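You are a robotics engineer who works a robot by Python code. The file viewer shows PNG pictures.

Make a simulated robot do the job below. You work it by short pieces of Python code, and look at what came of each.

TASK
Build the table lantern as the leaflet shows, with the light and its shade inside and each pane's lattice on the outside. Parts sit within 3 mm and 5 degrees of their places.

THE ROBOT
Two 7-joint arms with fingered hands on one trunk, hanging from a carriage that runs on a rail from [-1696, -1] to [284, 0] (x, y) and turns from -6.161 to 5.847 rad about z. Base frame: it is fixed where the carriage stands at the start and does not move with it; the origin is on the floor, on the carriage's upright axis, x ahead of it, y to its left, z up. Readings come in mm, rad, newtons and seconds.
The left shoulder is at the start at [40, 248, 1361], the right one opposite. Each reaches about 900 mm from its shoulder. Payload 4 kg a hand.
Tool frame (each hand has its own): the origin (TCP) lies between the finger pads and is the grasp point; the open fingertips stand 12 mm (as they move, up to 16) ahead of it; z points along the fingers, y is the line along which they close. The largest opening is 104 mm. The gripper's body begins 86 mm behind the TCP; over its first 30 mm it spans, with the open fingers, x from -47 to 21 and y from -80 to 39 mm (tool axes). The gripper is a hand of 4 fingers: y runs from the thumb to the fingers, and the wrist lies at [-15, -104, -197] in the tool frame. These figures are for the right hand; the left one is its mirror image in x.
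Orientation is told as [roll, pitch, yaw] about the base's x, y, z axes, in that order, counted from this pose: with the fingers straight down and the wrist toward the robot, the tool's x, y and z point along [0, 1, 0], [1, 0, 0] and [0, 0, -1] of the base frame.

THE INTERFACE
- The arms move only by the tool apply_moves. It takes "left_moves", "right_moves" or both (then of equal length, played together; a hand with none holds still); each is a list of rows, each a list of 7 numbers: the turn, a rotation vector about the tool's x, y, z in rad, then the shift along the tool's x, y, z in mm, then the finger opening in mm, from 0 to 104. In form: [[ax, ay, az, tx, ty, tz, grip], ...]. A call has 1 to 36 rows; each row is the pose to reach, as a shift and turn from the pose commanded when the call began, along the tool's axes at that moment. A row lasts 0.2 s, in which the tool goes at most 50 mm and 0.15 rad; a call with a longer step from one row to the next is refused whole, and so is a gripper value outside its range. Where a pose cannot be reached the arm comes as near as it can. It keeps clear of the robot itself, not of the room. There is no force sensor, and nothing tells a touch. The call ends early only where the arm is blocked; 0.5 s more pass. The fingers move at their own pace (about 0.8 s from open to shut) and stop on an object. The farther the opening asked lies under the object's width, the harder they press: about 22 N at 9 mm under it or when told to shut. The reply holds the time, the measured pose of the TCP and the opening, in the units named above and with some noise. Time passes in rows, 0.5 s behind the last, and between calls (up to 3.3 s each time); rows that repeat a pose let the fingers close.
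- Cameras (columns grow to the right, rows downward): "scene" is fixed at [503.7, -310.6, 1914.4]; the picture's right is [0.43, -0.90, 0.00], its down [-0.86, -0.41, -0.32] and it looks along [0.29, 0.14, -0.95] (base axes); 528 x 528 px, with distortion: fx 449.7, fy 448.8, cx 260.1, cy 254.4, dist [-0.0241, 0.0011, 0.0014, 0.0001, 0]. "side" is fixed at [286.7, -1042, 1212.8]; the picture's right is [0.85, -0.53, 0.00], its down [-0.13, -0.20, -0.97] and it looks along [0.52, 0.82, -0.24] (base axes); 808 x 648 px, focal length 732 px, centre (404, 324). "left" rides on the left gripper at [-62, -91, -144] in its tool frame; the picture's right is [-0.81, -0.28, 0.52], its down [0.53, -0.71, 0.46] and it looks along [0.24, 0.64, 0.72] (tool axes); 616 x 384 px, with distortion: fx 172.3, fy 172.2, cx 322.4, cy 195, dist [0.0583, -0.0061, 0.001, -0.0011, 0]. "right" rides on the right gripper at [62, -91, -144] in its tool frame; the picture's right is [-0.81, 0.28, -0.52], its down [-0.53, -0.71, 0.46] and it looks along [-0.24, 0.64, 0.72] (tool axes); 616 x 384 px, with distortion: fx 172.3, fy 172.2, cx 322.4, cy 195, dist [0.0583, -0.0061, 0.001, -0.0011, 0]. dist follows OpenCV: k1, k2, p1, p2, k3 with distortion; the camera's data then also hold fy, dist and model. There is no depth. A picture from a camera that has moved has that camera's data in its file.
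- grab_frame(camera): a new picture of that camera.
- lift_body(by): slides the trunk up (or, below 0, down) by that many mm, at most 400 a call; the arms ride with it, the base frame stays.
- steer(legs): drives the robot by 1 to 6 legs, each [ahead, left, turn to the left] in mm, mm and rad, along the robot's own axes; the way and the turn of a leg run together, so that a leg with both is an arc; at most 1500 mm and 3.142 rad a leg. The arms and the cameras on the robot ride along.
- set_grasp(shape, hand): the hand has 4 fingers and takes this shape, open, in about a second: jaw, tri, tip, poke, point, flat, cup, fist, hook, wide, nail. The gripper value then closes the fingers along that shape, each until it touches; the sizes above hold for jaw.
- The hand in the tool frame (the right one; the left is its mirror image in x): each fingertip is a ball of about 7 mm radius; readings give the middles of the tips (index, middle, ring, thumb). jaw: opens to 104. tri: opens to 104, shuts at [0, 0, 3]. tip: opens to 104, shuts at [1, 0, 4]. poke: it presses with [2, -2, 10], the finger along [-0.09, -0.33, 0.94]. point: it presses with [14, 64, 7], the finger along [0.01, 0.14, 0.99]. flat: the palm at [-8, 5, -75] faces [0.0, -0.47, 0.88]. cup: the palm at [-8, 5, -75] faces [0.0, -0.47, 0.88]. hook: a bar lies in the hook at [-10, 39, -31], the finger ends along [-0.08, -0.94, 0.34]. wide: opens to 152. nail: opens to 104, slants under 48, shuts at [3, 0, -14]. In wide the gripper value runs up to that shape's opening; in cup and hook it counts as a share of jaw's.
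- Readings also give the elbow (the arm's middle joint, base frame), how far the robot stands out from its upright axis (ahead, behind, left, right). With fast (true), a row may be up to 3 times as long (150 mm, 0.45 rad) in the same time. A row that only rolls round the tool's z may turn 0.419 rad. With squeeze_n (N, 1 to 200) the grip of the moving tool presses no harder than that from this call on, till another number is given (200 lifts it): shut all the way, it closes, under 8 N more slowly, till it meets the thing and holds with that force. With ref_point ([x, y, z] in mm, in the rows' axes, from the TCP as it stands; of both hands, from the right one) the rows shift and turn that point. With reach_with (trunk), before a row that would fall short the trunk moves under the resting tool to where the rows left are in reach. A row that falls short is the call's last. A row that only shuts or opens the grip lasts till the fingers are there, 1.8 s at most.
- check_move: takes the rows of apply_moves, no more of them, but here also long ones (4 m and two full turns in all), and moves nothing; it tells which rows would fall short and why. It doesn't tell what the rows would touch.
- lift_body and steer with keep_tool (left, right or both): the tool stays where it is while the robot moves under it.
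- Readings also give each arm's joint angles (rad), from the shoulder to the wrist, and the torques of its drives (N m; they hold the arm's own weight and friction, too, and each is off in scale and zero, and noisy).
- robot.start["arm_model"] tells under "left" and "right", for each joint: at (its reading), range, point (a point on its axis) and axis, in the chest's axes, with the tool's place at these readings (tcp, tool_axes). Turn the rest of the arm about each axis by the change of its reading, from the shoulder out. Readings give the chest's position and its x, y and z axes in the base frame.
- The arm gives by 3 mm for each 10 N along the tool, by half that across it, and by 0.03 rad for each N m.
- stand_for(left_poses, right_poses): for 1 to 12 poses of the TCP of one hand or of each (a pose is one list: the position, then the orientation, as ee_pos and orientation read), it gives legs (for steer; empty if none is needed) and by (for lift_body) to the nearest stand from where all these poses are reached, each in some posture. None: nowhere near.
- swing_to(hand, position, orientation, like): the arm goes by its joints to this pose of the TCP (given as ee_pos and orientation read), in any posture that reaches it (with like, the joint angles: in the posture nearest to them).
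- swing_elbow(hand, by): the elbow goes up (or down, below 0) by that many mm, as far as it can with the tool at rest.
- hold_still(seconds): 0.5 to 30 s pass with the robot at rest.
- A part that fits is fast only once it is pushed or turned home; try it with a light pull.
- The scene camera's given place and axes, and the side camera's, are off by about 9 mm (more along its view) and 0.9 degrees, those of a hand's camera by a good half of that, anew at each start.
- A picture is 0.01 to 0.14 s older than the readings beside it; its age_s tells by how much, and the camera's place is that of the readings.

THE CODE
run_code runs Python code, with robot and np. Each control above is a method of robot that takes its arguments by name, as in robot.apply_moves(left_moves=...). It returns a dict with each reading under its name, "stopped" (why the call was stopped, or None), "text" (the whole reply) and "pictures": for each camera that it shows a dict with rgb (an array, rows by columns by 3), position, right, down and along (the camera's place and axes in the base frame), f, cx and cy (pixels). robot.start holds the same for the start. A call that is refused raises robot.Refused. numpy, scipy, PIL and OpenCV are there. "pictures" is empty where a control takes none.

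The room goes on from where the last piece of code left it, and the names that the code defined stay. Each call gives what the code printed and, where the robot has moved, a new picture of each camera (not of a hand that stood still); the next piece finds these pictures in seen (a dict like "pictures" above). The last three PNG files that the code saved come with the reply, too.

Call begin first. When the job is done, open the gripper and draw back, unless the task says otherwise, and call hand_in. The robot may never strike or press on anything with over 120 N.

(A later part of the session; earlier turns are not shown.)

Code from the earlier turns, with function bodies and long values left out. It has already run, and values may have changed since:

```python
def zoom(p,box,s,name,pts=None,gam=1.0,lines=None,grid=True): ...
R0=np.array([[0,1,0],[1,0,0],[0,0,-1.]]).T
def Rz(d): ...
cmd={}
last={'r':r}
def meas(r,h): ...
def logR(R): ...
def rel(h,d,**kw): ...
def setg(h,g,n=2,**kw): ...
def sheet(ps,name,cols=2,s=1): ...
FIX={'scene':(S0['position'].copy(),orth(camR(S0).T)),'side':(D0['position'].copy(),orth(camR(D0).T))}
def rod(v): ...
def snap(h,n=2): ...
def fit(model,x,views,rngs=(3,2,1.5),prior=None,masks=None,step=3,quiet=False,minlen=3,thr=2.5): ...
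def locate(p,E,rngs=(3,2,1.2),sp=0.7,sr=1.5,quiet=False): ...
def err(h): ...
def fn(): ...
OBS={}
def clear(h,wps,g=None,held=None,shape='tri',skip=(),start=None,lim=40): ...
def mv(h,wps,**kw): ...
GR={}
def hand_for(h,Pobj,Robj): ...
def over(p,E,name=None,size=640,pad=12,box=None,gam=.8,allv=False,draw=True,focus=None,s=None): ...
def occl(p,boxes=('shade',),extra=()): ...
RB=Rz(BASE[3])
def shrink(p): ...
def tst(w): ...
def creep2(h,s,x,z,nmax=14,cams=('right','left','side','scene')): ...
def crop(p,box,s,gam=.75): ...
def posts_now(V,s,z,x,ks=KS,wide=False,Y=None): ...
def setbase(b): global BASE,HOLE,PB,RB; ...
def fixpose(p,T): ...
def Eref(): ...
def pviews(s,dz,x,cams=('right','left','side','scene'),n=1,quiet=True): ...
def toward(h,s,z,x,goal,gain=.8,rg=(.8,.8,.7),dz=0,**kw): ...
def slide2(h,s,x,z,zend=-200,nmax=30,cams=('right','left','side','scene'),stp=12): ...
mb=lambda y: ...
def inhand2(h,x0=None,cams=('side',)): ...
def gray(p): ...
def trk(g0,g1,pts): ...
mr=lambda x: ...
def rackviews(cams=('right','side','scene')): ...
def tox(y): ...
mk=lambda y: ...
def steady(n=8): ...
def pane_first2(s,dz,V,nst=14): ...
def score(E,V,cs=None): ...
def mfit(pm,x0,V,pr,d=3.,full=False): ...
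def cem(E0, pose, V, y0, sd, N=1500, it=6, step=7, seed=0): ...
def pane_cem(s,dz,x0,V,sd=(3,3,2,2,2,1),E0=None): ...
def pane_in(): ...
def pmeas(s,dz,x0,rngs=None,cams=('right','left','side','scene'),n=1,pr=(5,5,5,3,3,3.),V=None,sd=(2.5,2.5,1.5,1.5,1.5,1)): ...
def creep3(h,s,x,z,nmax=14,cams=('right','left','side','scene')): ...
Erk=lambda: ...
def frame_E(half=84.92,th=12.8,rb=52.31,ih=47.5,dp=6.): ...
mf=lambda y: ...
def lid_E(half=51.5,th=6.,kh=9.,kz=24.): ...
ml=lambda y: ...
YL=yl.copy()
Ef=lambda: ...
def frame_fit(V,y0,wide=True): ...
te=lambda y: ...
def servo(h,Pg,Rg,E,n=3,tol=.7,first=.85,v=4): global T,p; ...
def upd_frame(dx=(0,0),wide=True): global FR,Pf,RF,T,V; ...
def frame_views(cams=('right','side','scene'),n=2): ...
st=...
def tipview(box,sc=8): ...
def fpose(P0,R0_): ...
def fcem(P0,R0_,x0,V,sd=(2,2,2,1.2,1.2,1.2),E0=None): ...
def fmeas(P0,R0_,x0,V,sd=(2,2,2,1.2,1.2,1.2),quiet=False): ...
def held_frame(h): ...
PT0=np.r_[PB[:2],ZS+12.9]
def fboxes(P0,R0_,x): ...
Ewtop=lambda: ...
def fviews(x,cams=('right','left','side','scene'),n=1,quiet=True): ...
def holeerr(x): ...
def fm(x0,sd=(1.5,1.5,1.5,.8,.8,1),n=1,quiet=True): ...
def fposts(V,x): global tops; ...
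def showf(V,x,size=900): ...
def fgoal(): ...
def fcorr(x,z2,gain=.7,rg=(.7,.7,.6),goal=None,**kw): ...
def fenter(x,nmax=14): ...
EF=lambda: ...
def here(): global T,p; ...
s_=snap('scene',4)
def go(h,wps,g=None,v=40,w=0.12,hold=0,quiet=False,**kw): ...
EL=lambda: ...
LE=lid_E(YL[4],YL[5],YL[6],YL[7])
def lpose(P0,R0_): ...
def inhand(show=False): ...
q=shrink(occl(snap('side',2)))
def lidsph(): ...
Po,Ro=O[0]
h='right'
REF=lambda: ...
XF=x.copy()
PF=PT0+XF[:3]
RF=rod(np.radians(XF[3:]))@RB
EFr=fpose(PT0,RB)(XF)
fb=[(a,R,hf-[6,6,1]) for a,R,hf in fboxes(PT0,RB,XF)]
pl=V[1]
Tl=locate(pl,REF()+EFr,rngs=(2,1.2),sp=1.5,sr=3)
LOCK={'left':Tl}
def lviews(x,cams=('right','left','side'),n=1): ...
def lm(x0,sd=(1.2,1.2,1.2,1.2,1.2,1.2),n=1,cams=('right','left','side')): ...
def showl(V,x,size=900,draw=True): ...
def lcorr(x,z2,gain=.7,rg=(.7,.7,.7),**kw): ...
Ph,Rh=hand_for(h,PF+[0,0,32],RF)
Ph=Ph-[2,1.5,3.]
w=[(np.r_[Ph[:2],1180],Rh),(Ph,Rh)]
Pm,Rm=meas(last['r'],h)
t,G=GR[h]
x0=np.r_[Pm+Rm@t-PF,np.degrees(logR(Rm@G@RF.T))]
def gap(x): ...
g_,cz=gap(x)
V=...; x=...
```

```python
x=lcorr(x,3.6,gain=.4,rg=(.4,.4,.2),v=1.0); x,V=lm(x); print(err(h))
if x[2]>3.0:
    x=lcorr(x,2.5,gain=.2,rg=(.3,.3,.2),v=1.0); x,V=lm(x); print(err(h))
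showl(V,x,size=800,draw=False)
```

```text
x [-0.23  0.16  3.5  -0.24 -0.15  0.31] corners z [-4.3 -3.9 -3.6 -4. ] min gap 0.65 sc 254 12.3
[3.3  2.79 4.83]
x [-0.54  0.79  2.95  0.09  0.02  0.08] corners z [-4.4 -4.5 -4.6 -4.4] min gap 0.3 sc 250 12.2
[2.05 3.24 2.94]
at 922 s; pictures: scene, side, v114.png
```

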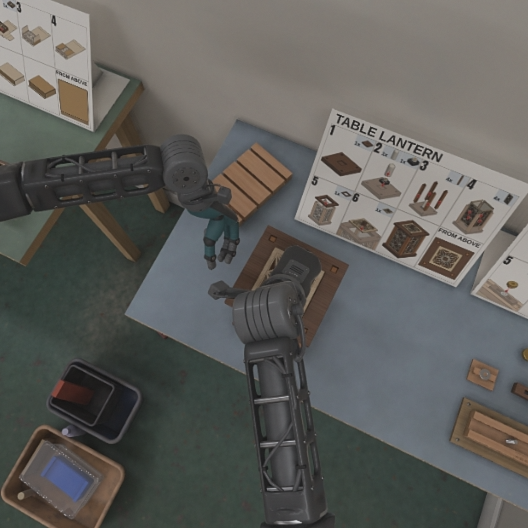

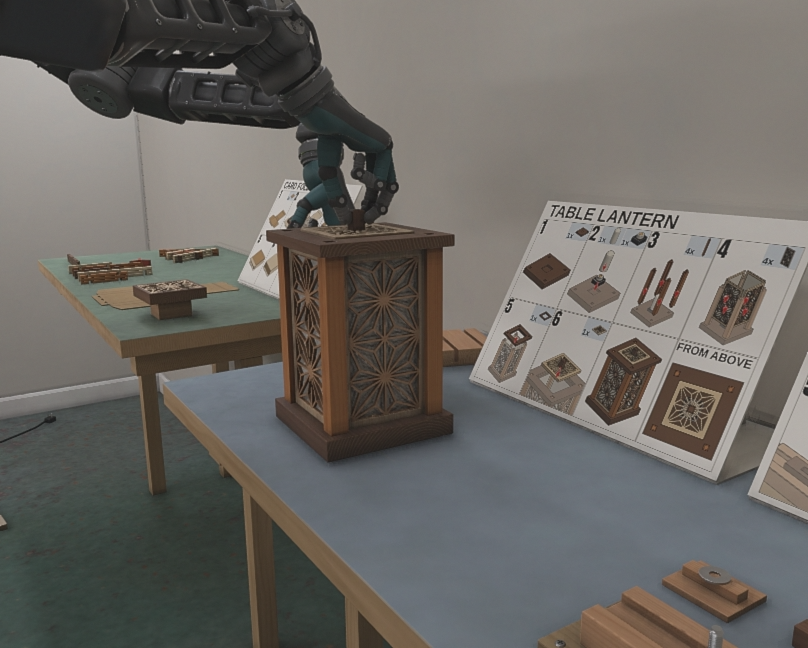

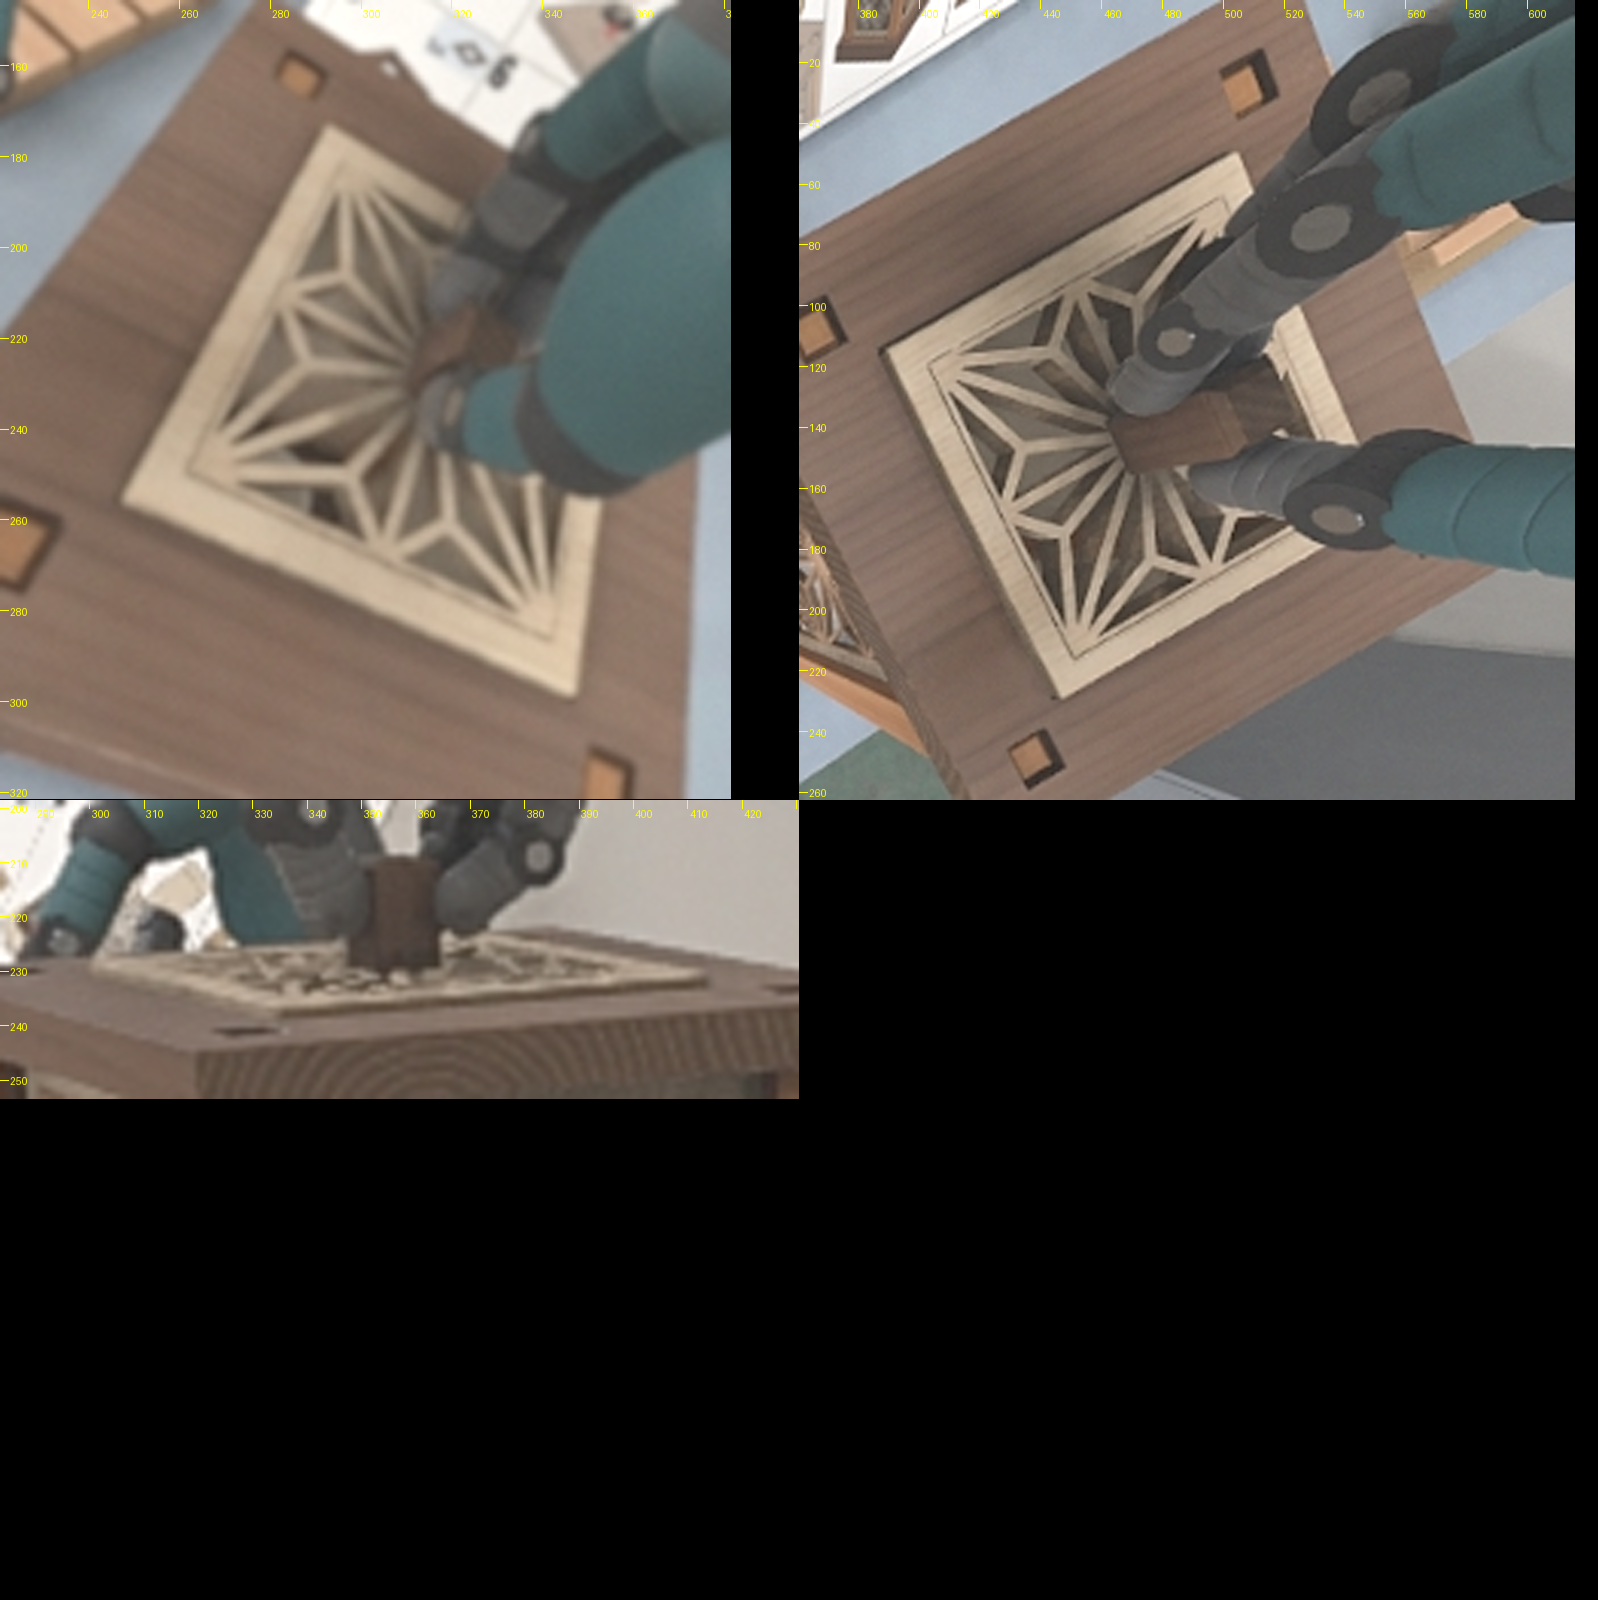

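```python
rel(h,[0,0,-1.0],v=1,hold=2,quiet=True); x,V=lm(x); print(err(h))
setg(h,19,3,quiet=True); setg(h,26,2,quiet=True); setg(h,36,3)
x,V=lm(x)
rel(h,[0,0,25],v=4,quiet=True); rel(h,[0,0,45],v=12,hold=1)
x,V=lm(x,n=3); showl(V,x,size=800)
```

```text
x [-0.5   0.73  2.99  0.09 -0.04  0.07] corners z [-4.4 -4.6 -4.5 -4.3] min gap 0.36 sc 251 12.1
[2.25 3.04 3.74]
right at [ 707.25 -273.04 1125.06] err [3.15 3.24 3.54] [-0.47  0.14  0.36] open 34.1 q [ 0.84  0.52 -1.09  1.6   0.53 -1.12  0.75]
x [-0.47  0.69  3.13  0.11 -0.13  0.06] corners z [-4.3 -4.5 -4.3 -4.1] min gap 0.41 sc 288 34.1
right at [ 707.25 -273.04 1195.06] err [2.45 2.94 3.64] [-0.47  0.14  0.36] open 34.1 q [ 0.93  0.54 -1.05  1.69  0.61 -1.26  0.74]
x [-0.63  0.65  3.04  0.11  0.03 -0.01] corners z [-4.3 -4.5 -4.5 -4.3] min gap 0.46 sc 315 34.1
at 929 s; pictures: scene, right, side, v115.png
```

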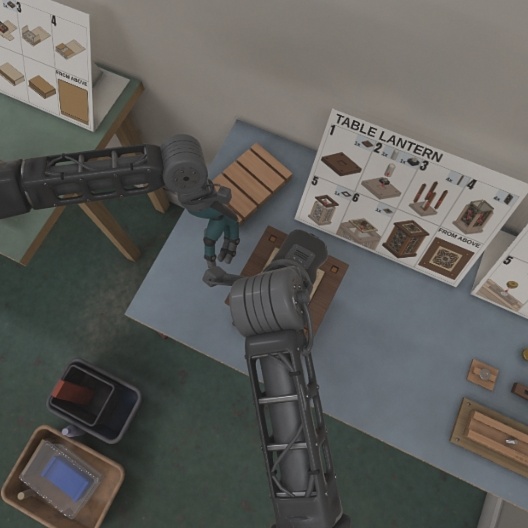

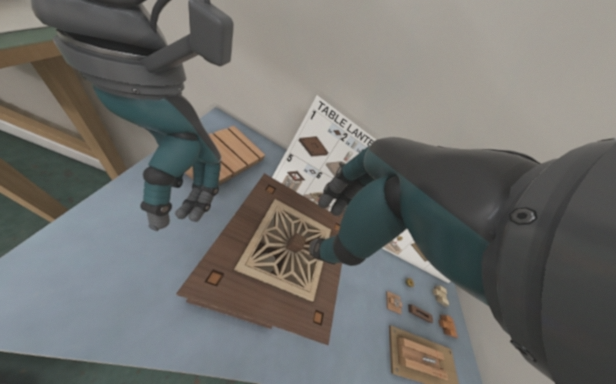

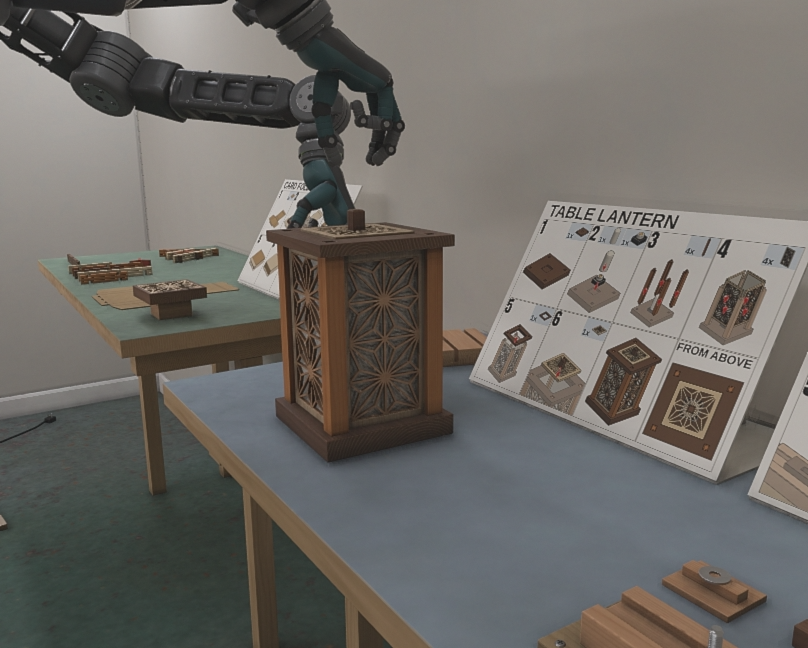

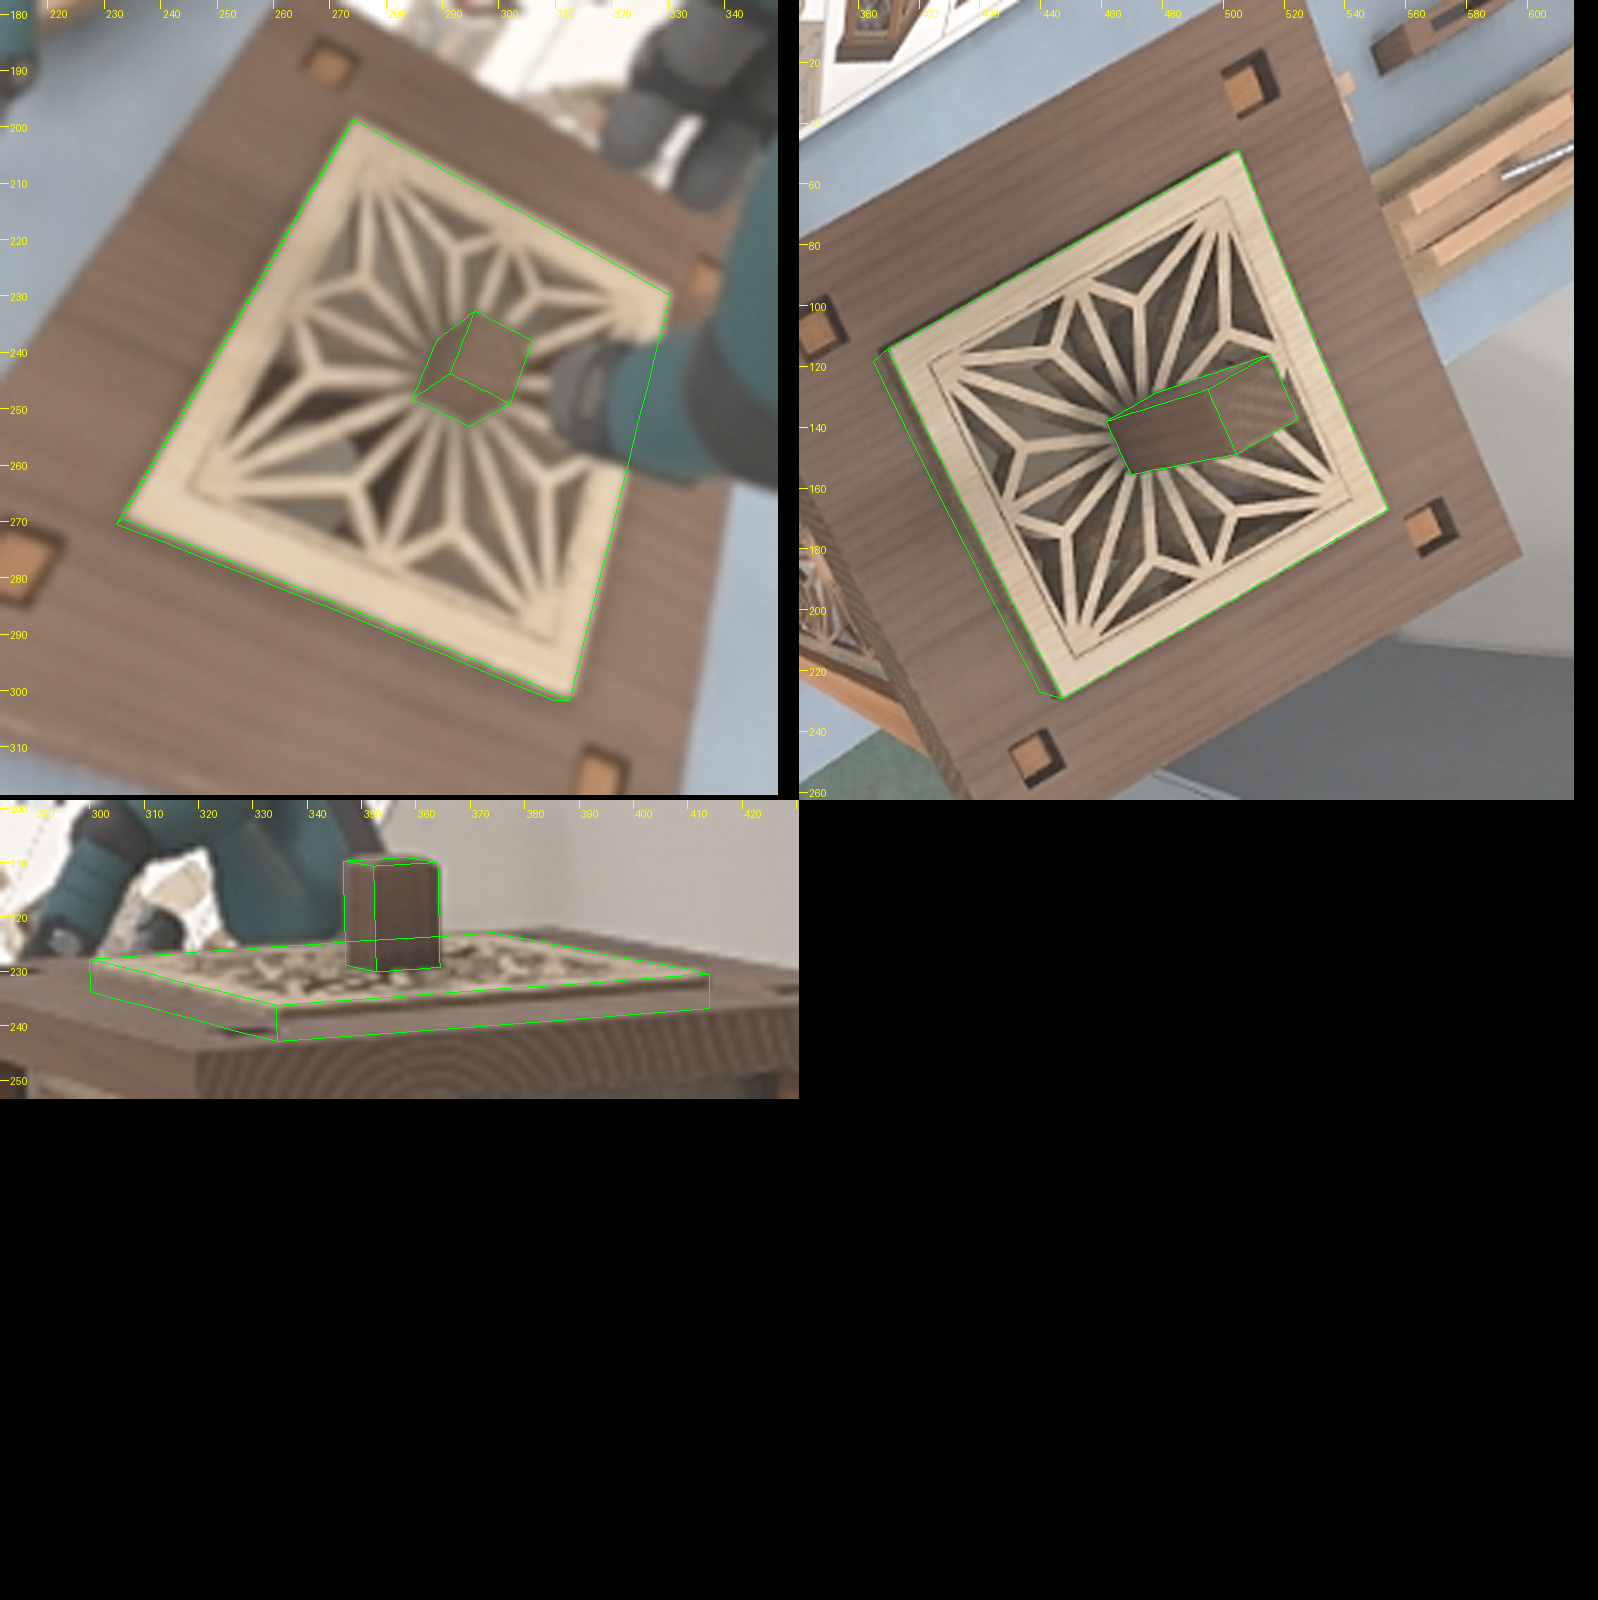

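```python
OBS['lid']=(PF+[0,0,13],RF,np.array([10,10,14.]))
h='right'
Pc,Rc=cmd[h]; w=[(Pc+[0,-30,25],Rc),(np.array([560,-520,1230.]),Rz(-10)@R0)]
print(tst(w)); clear(h,w,lim=80); mv(h,w,v=25,w=.08)
h='left'; LOCK={}
w=[(Po+[-5,45,30],Ro),(Po+[-10,100,75],Ro),(np.array([690,40,1190.]),Rz(-30)@R0)]
print(tst(w)); clear(h,w,lim=80); mv(h,w,v=22,w=.08)
setg('left',80,3); setg('right',80,3,squeeze_n=200); h='right'
last['r']=robot.hold_still(seconds=3)
q=snap('side',4); s_=snap('scene',4); st=robot.start['pictures']
sheet([st['side'],q],fn()); 
sheet([zoom(st['scene'],(0,0,528,528),1.7,None,grid=False),zoom(s_,(0,0,528,528),1.7,None,grid=False)],fn())
sheet([zoom(q,(250,195,470,470),3.8,None,gam=.7),zoom(s_,(210,210,365,370),5.5,None,gam=.7)],fn())
```

```text
every row is in reach
clear: [(('hand', 'lid'), (55.1, [707.0, -281.0, 1201.0]))]
!! time_s: 931.9
left_ee_pos: [703.1, -127.1, 1070.0]
left_orientation: [-0.447, 0.787, -0.28]
left_opening: 29.0
left_shape: tri
left_fingertips: [[-7.3, 21.0, 4.2], [8.4, 21.4, 2.8], [25.1, -7.0, -55.4], [-0.7, -21.7, 3.9]]
left_joint angles: [0.899, 0.323, -1.052, 1.051, 1.241, -1.332, 0.873]
left_joint torques: [16.63, -1.02, 5.46, 5.43, 0.27, 0.26, 0.05]
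left_elbow: [548.4, 215.2, 1321.1]
right_ee_pos: [565.5, -518.0, 1240.1]
right_orientation: [-0.011, 0.002, -0.164]
right_opening: 34.1
right_shape: tri
right_fingertips: [[8.7, 25.5, 4.2], [-9.7, 24.9, 3.6], [-24.8, -7.2, -55.1], [-0.7, -26.0, 2.6]]
right_joint angles: [0.723, 1.279, -0.796, 1.929, 1.063, -1.014, 0.471]
right_joint torques: [11.4, 8.37, 9.38, 1.66, -0.32, 0.45, 0.06]
right_elbow: [112.2, -566.3, 1435.4]
right joints allow a turn about the tool's z of: [2.618, -3.142]
trunk travel left (down, up): [-629.0, 134.0]
robot x, y, heading: [164.3, 2.1, -0.322]
stands out: [653.0, 94.0, 409.0, 629.0]
chest position: [163.3, 0.1, 1505.2]
chest axes: [[0.9483, -0.3173, 0.0], [0.3173, 0.9483, 0.0001], [-0.0001, -0.0001, 1.0]]
Traceback (most recent call last):
  File "code205", line 4, in <module>
    print(tst(w)); clear(h,w,lim=80); mv(h,w,v=25,w=.08)
                                      ~~^^^^^^^^^^^^^^^^
  File "code34", line 5, in mv
    return go(h,wps,**kw)
  File "code189", line 10, in go
    print('!!',r['text']); sync(h,r); raise RuntimeError('move fell short')
                                      ^^^^^^^^^^^^^^^^^^^^^^^^^^^^^^^^^^^^^
RuntimeError: move fell short
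at 932 s; pictures: scene, right, side
```

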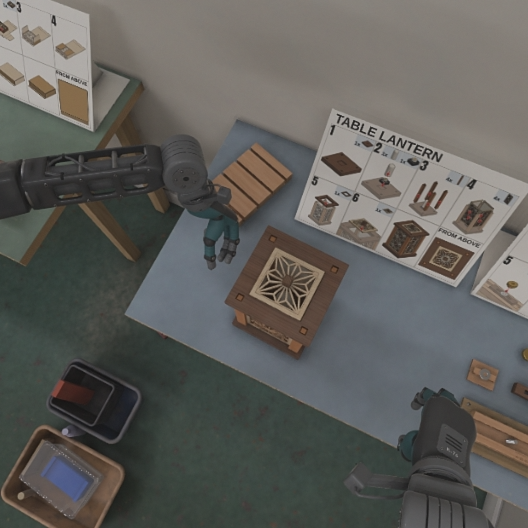

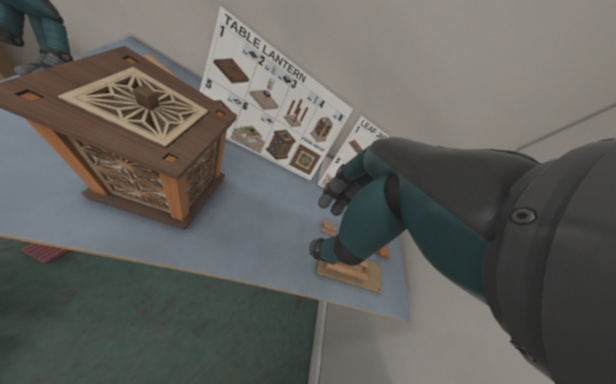

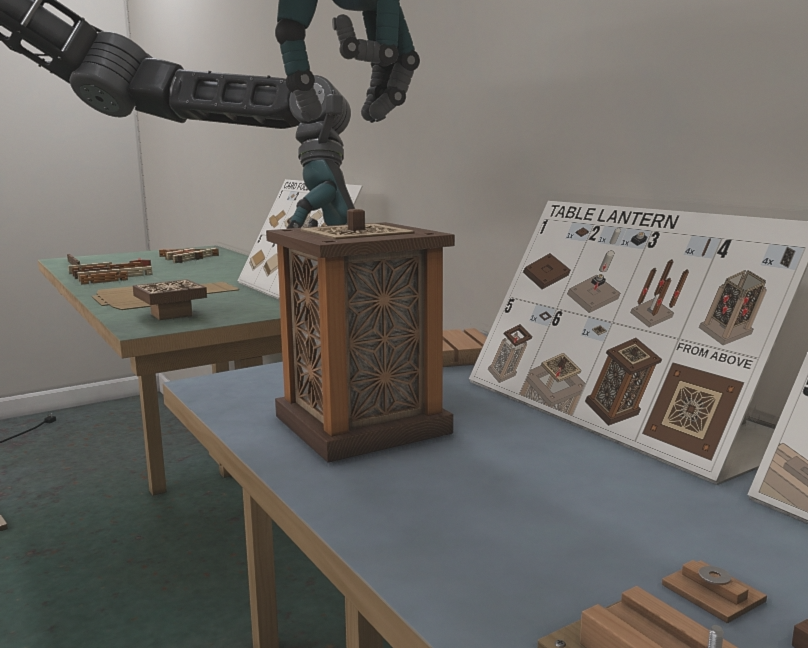

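```python
TOL=16
cmd['right']=(np.array([560,-520,1230.]),Rz(-10)@R0)
h='left'; LOCK={}
w=[(Po+[-5,45,30],Ro),(Po+[-10,100,75],Ro),(np.array([690,40,1190.]),Rz(-30)@R0)]
print(tst(w)); clear(h,w,lim=80); mv(h,w,v=22,w=.08)
setg('left',80,3); setg('right',80,3,squeeze_n=200); h='right'
last['r']=robot.hold_still(seconds=3)
q=snap('side',4); s_=snap('scene',4); st=robot.start['pictures']
sheet([st['side'],q],fn()); 
sheet([zoom(st['scene'],(0,0,528,528),1.7,None,grid=False),zoom(s_,(0,0,528,528),1.7,None,grid=False)],fn())
sheet([zoom(q,(250,195,470,470),3.8,None,gam=.7),zoom(s_,(210,210,365,370),5.5,None,gam=.7)],fn())
```

```text
every row is in reach
clear: [(('hand', 'topframe'), (53.0, [711.0, -123.0, 1075.0])), (('hand', 'P_fl'), (57.7, [711.0, -123.0, 1075.0])), (('hand', 'W_l'), (60.4, [711.0, -123.0, 1075.0])), (('hand', 'P_nl'), (72.6, [711.0, -123.0, 1075.0])), (('hand', 'W_f'), (79.7, [711.0, -123.0, 1075.0]))]
left at [ 690.   40. 1190.] err [-5.4  1.8 -2.2] [ 0.12 -0.14 -0.25] open 29.0 q [ 0.73  1.08 -1.02  2.2   0.65 -1.17  0.89]
left at [ 690.   40. 1190.] err [-5.4  1.7 -2.2] [ 0.05 -0.03 -0.25] open 79.8 q [ 0.73  1.08 -1.02  2.2   0.66 -1.17  0.89]
right at [ 560. -520. 1230.] err [5.8 1.6 9.6] [-0.66  0.23  0.6 ] open 79.4 q [ 0.72  1.28 -0.8   1.93  1.06 -1.01  0.47]
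at 942 s; pictures: scene, right, left, side, v116.png, v117.png, v118.png
```

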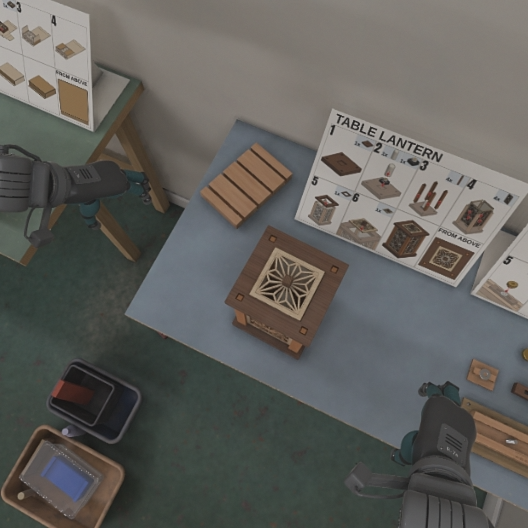

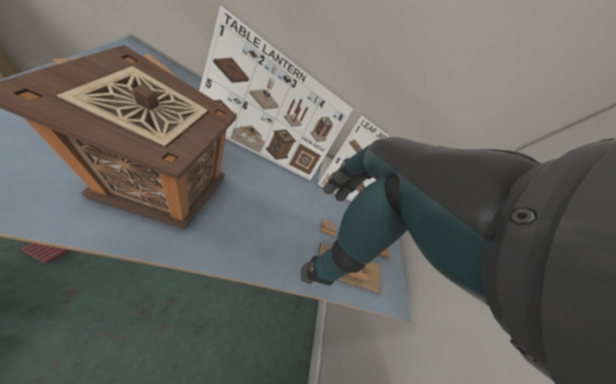

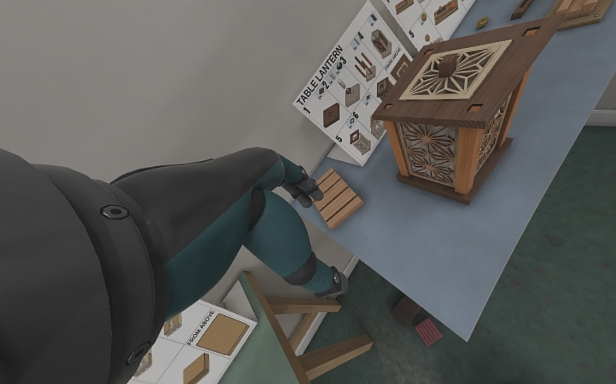

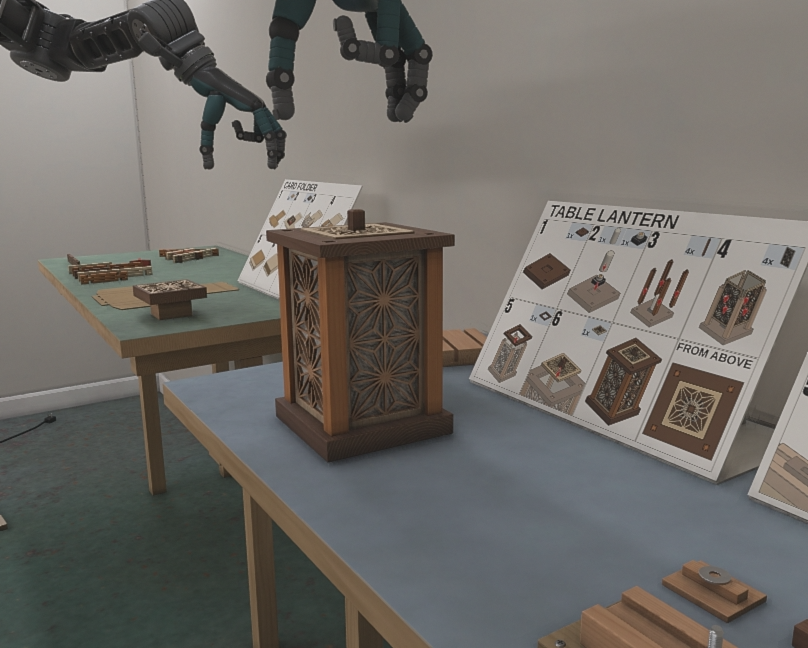

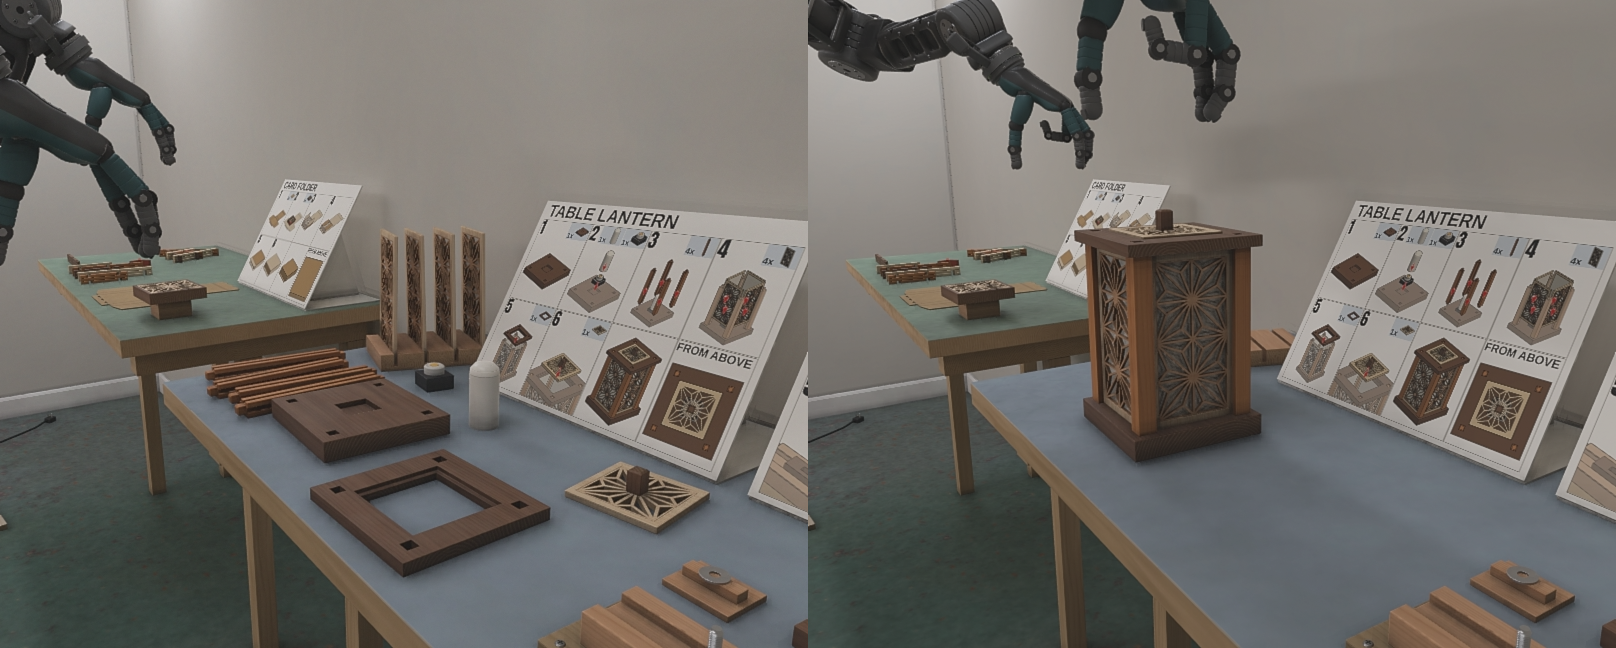

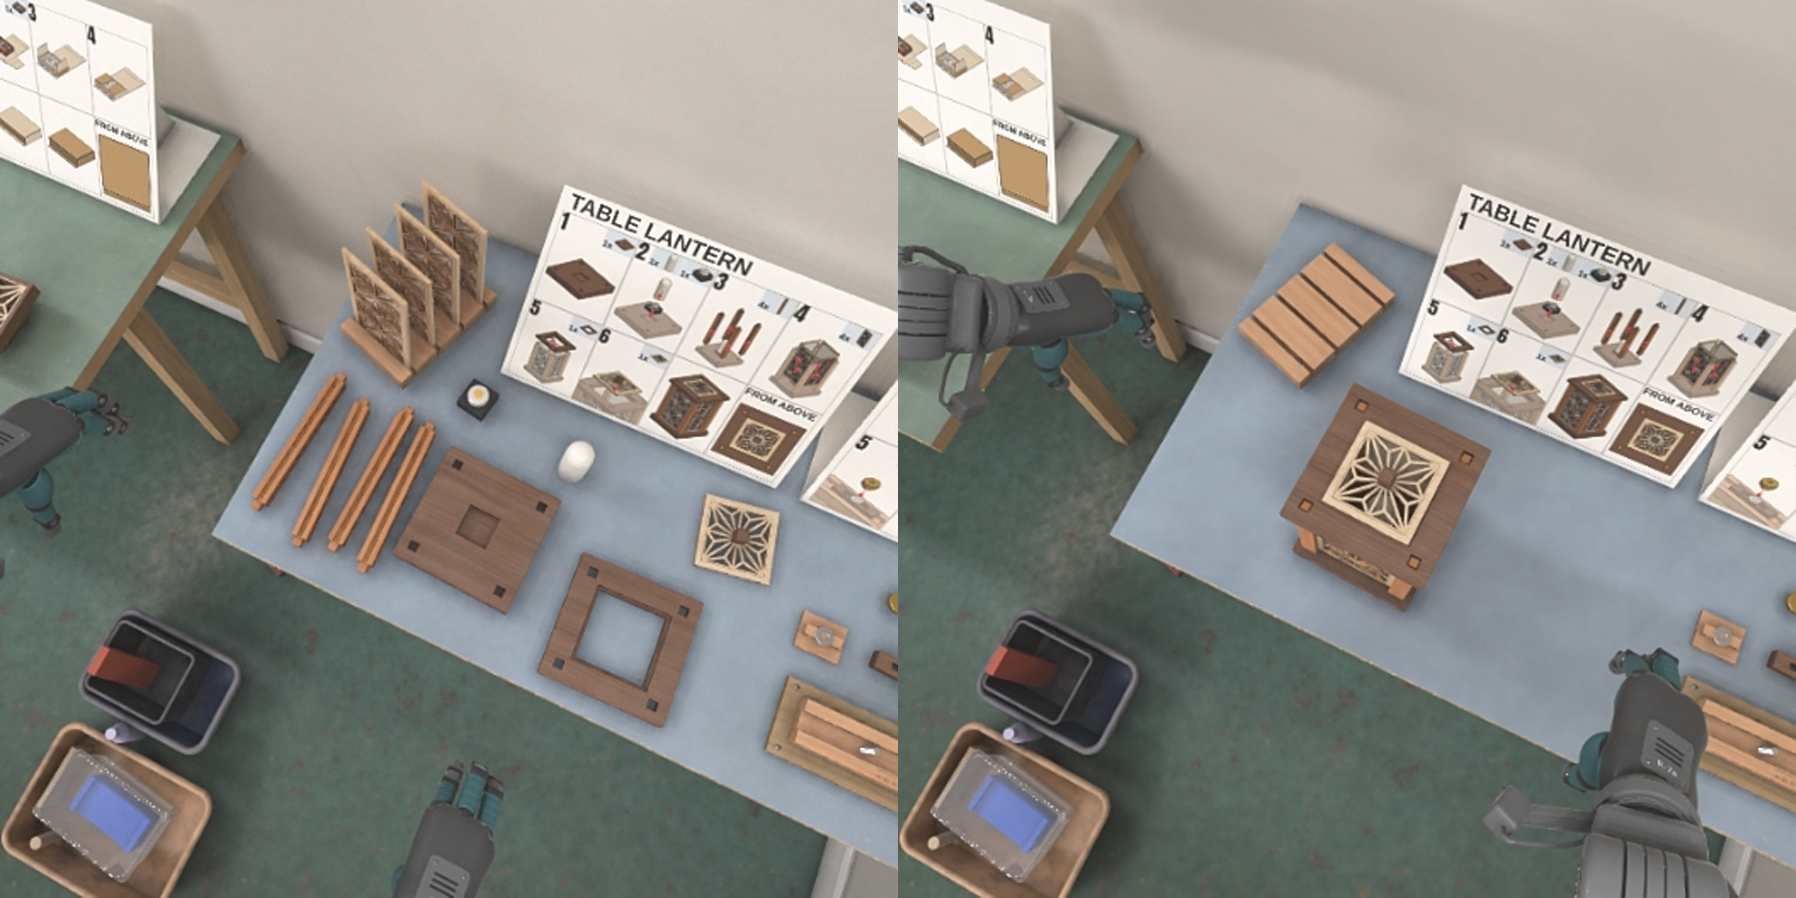

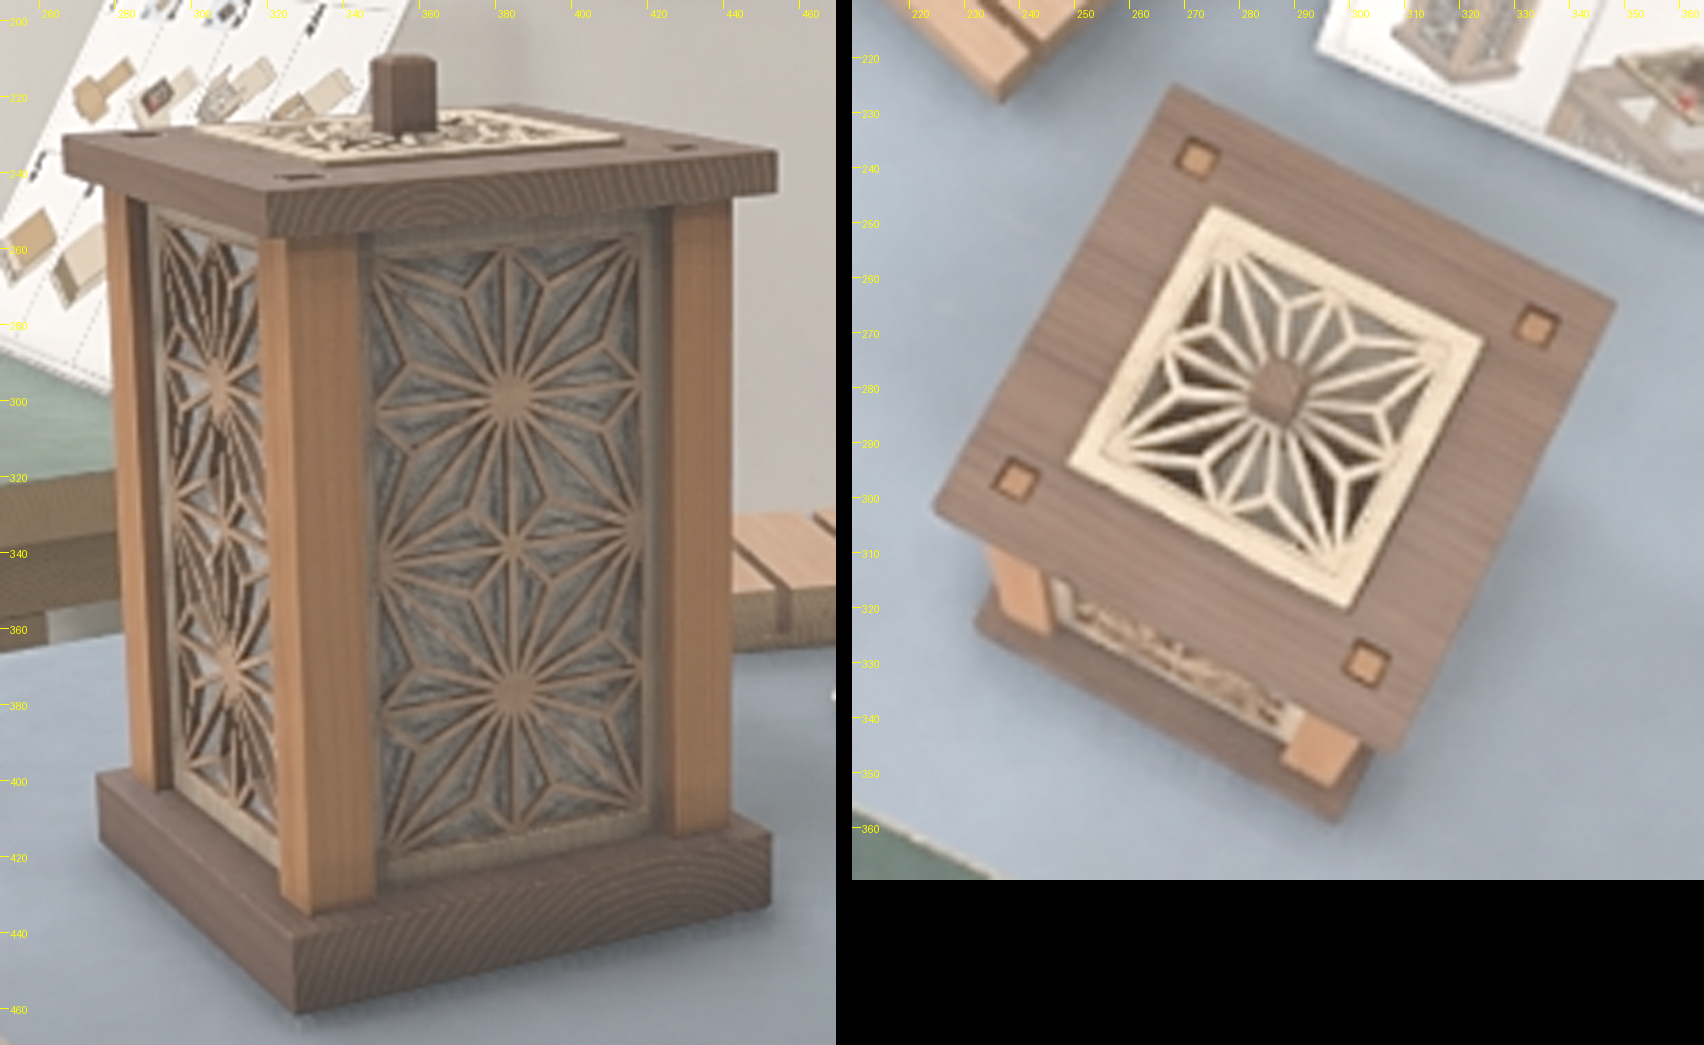

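Request:
hand_in()

```text
Handed in.
```

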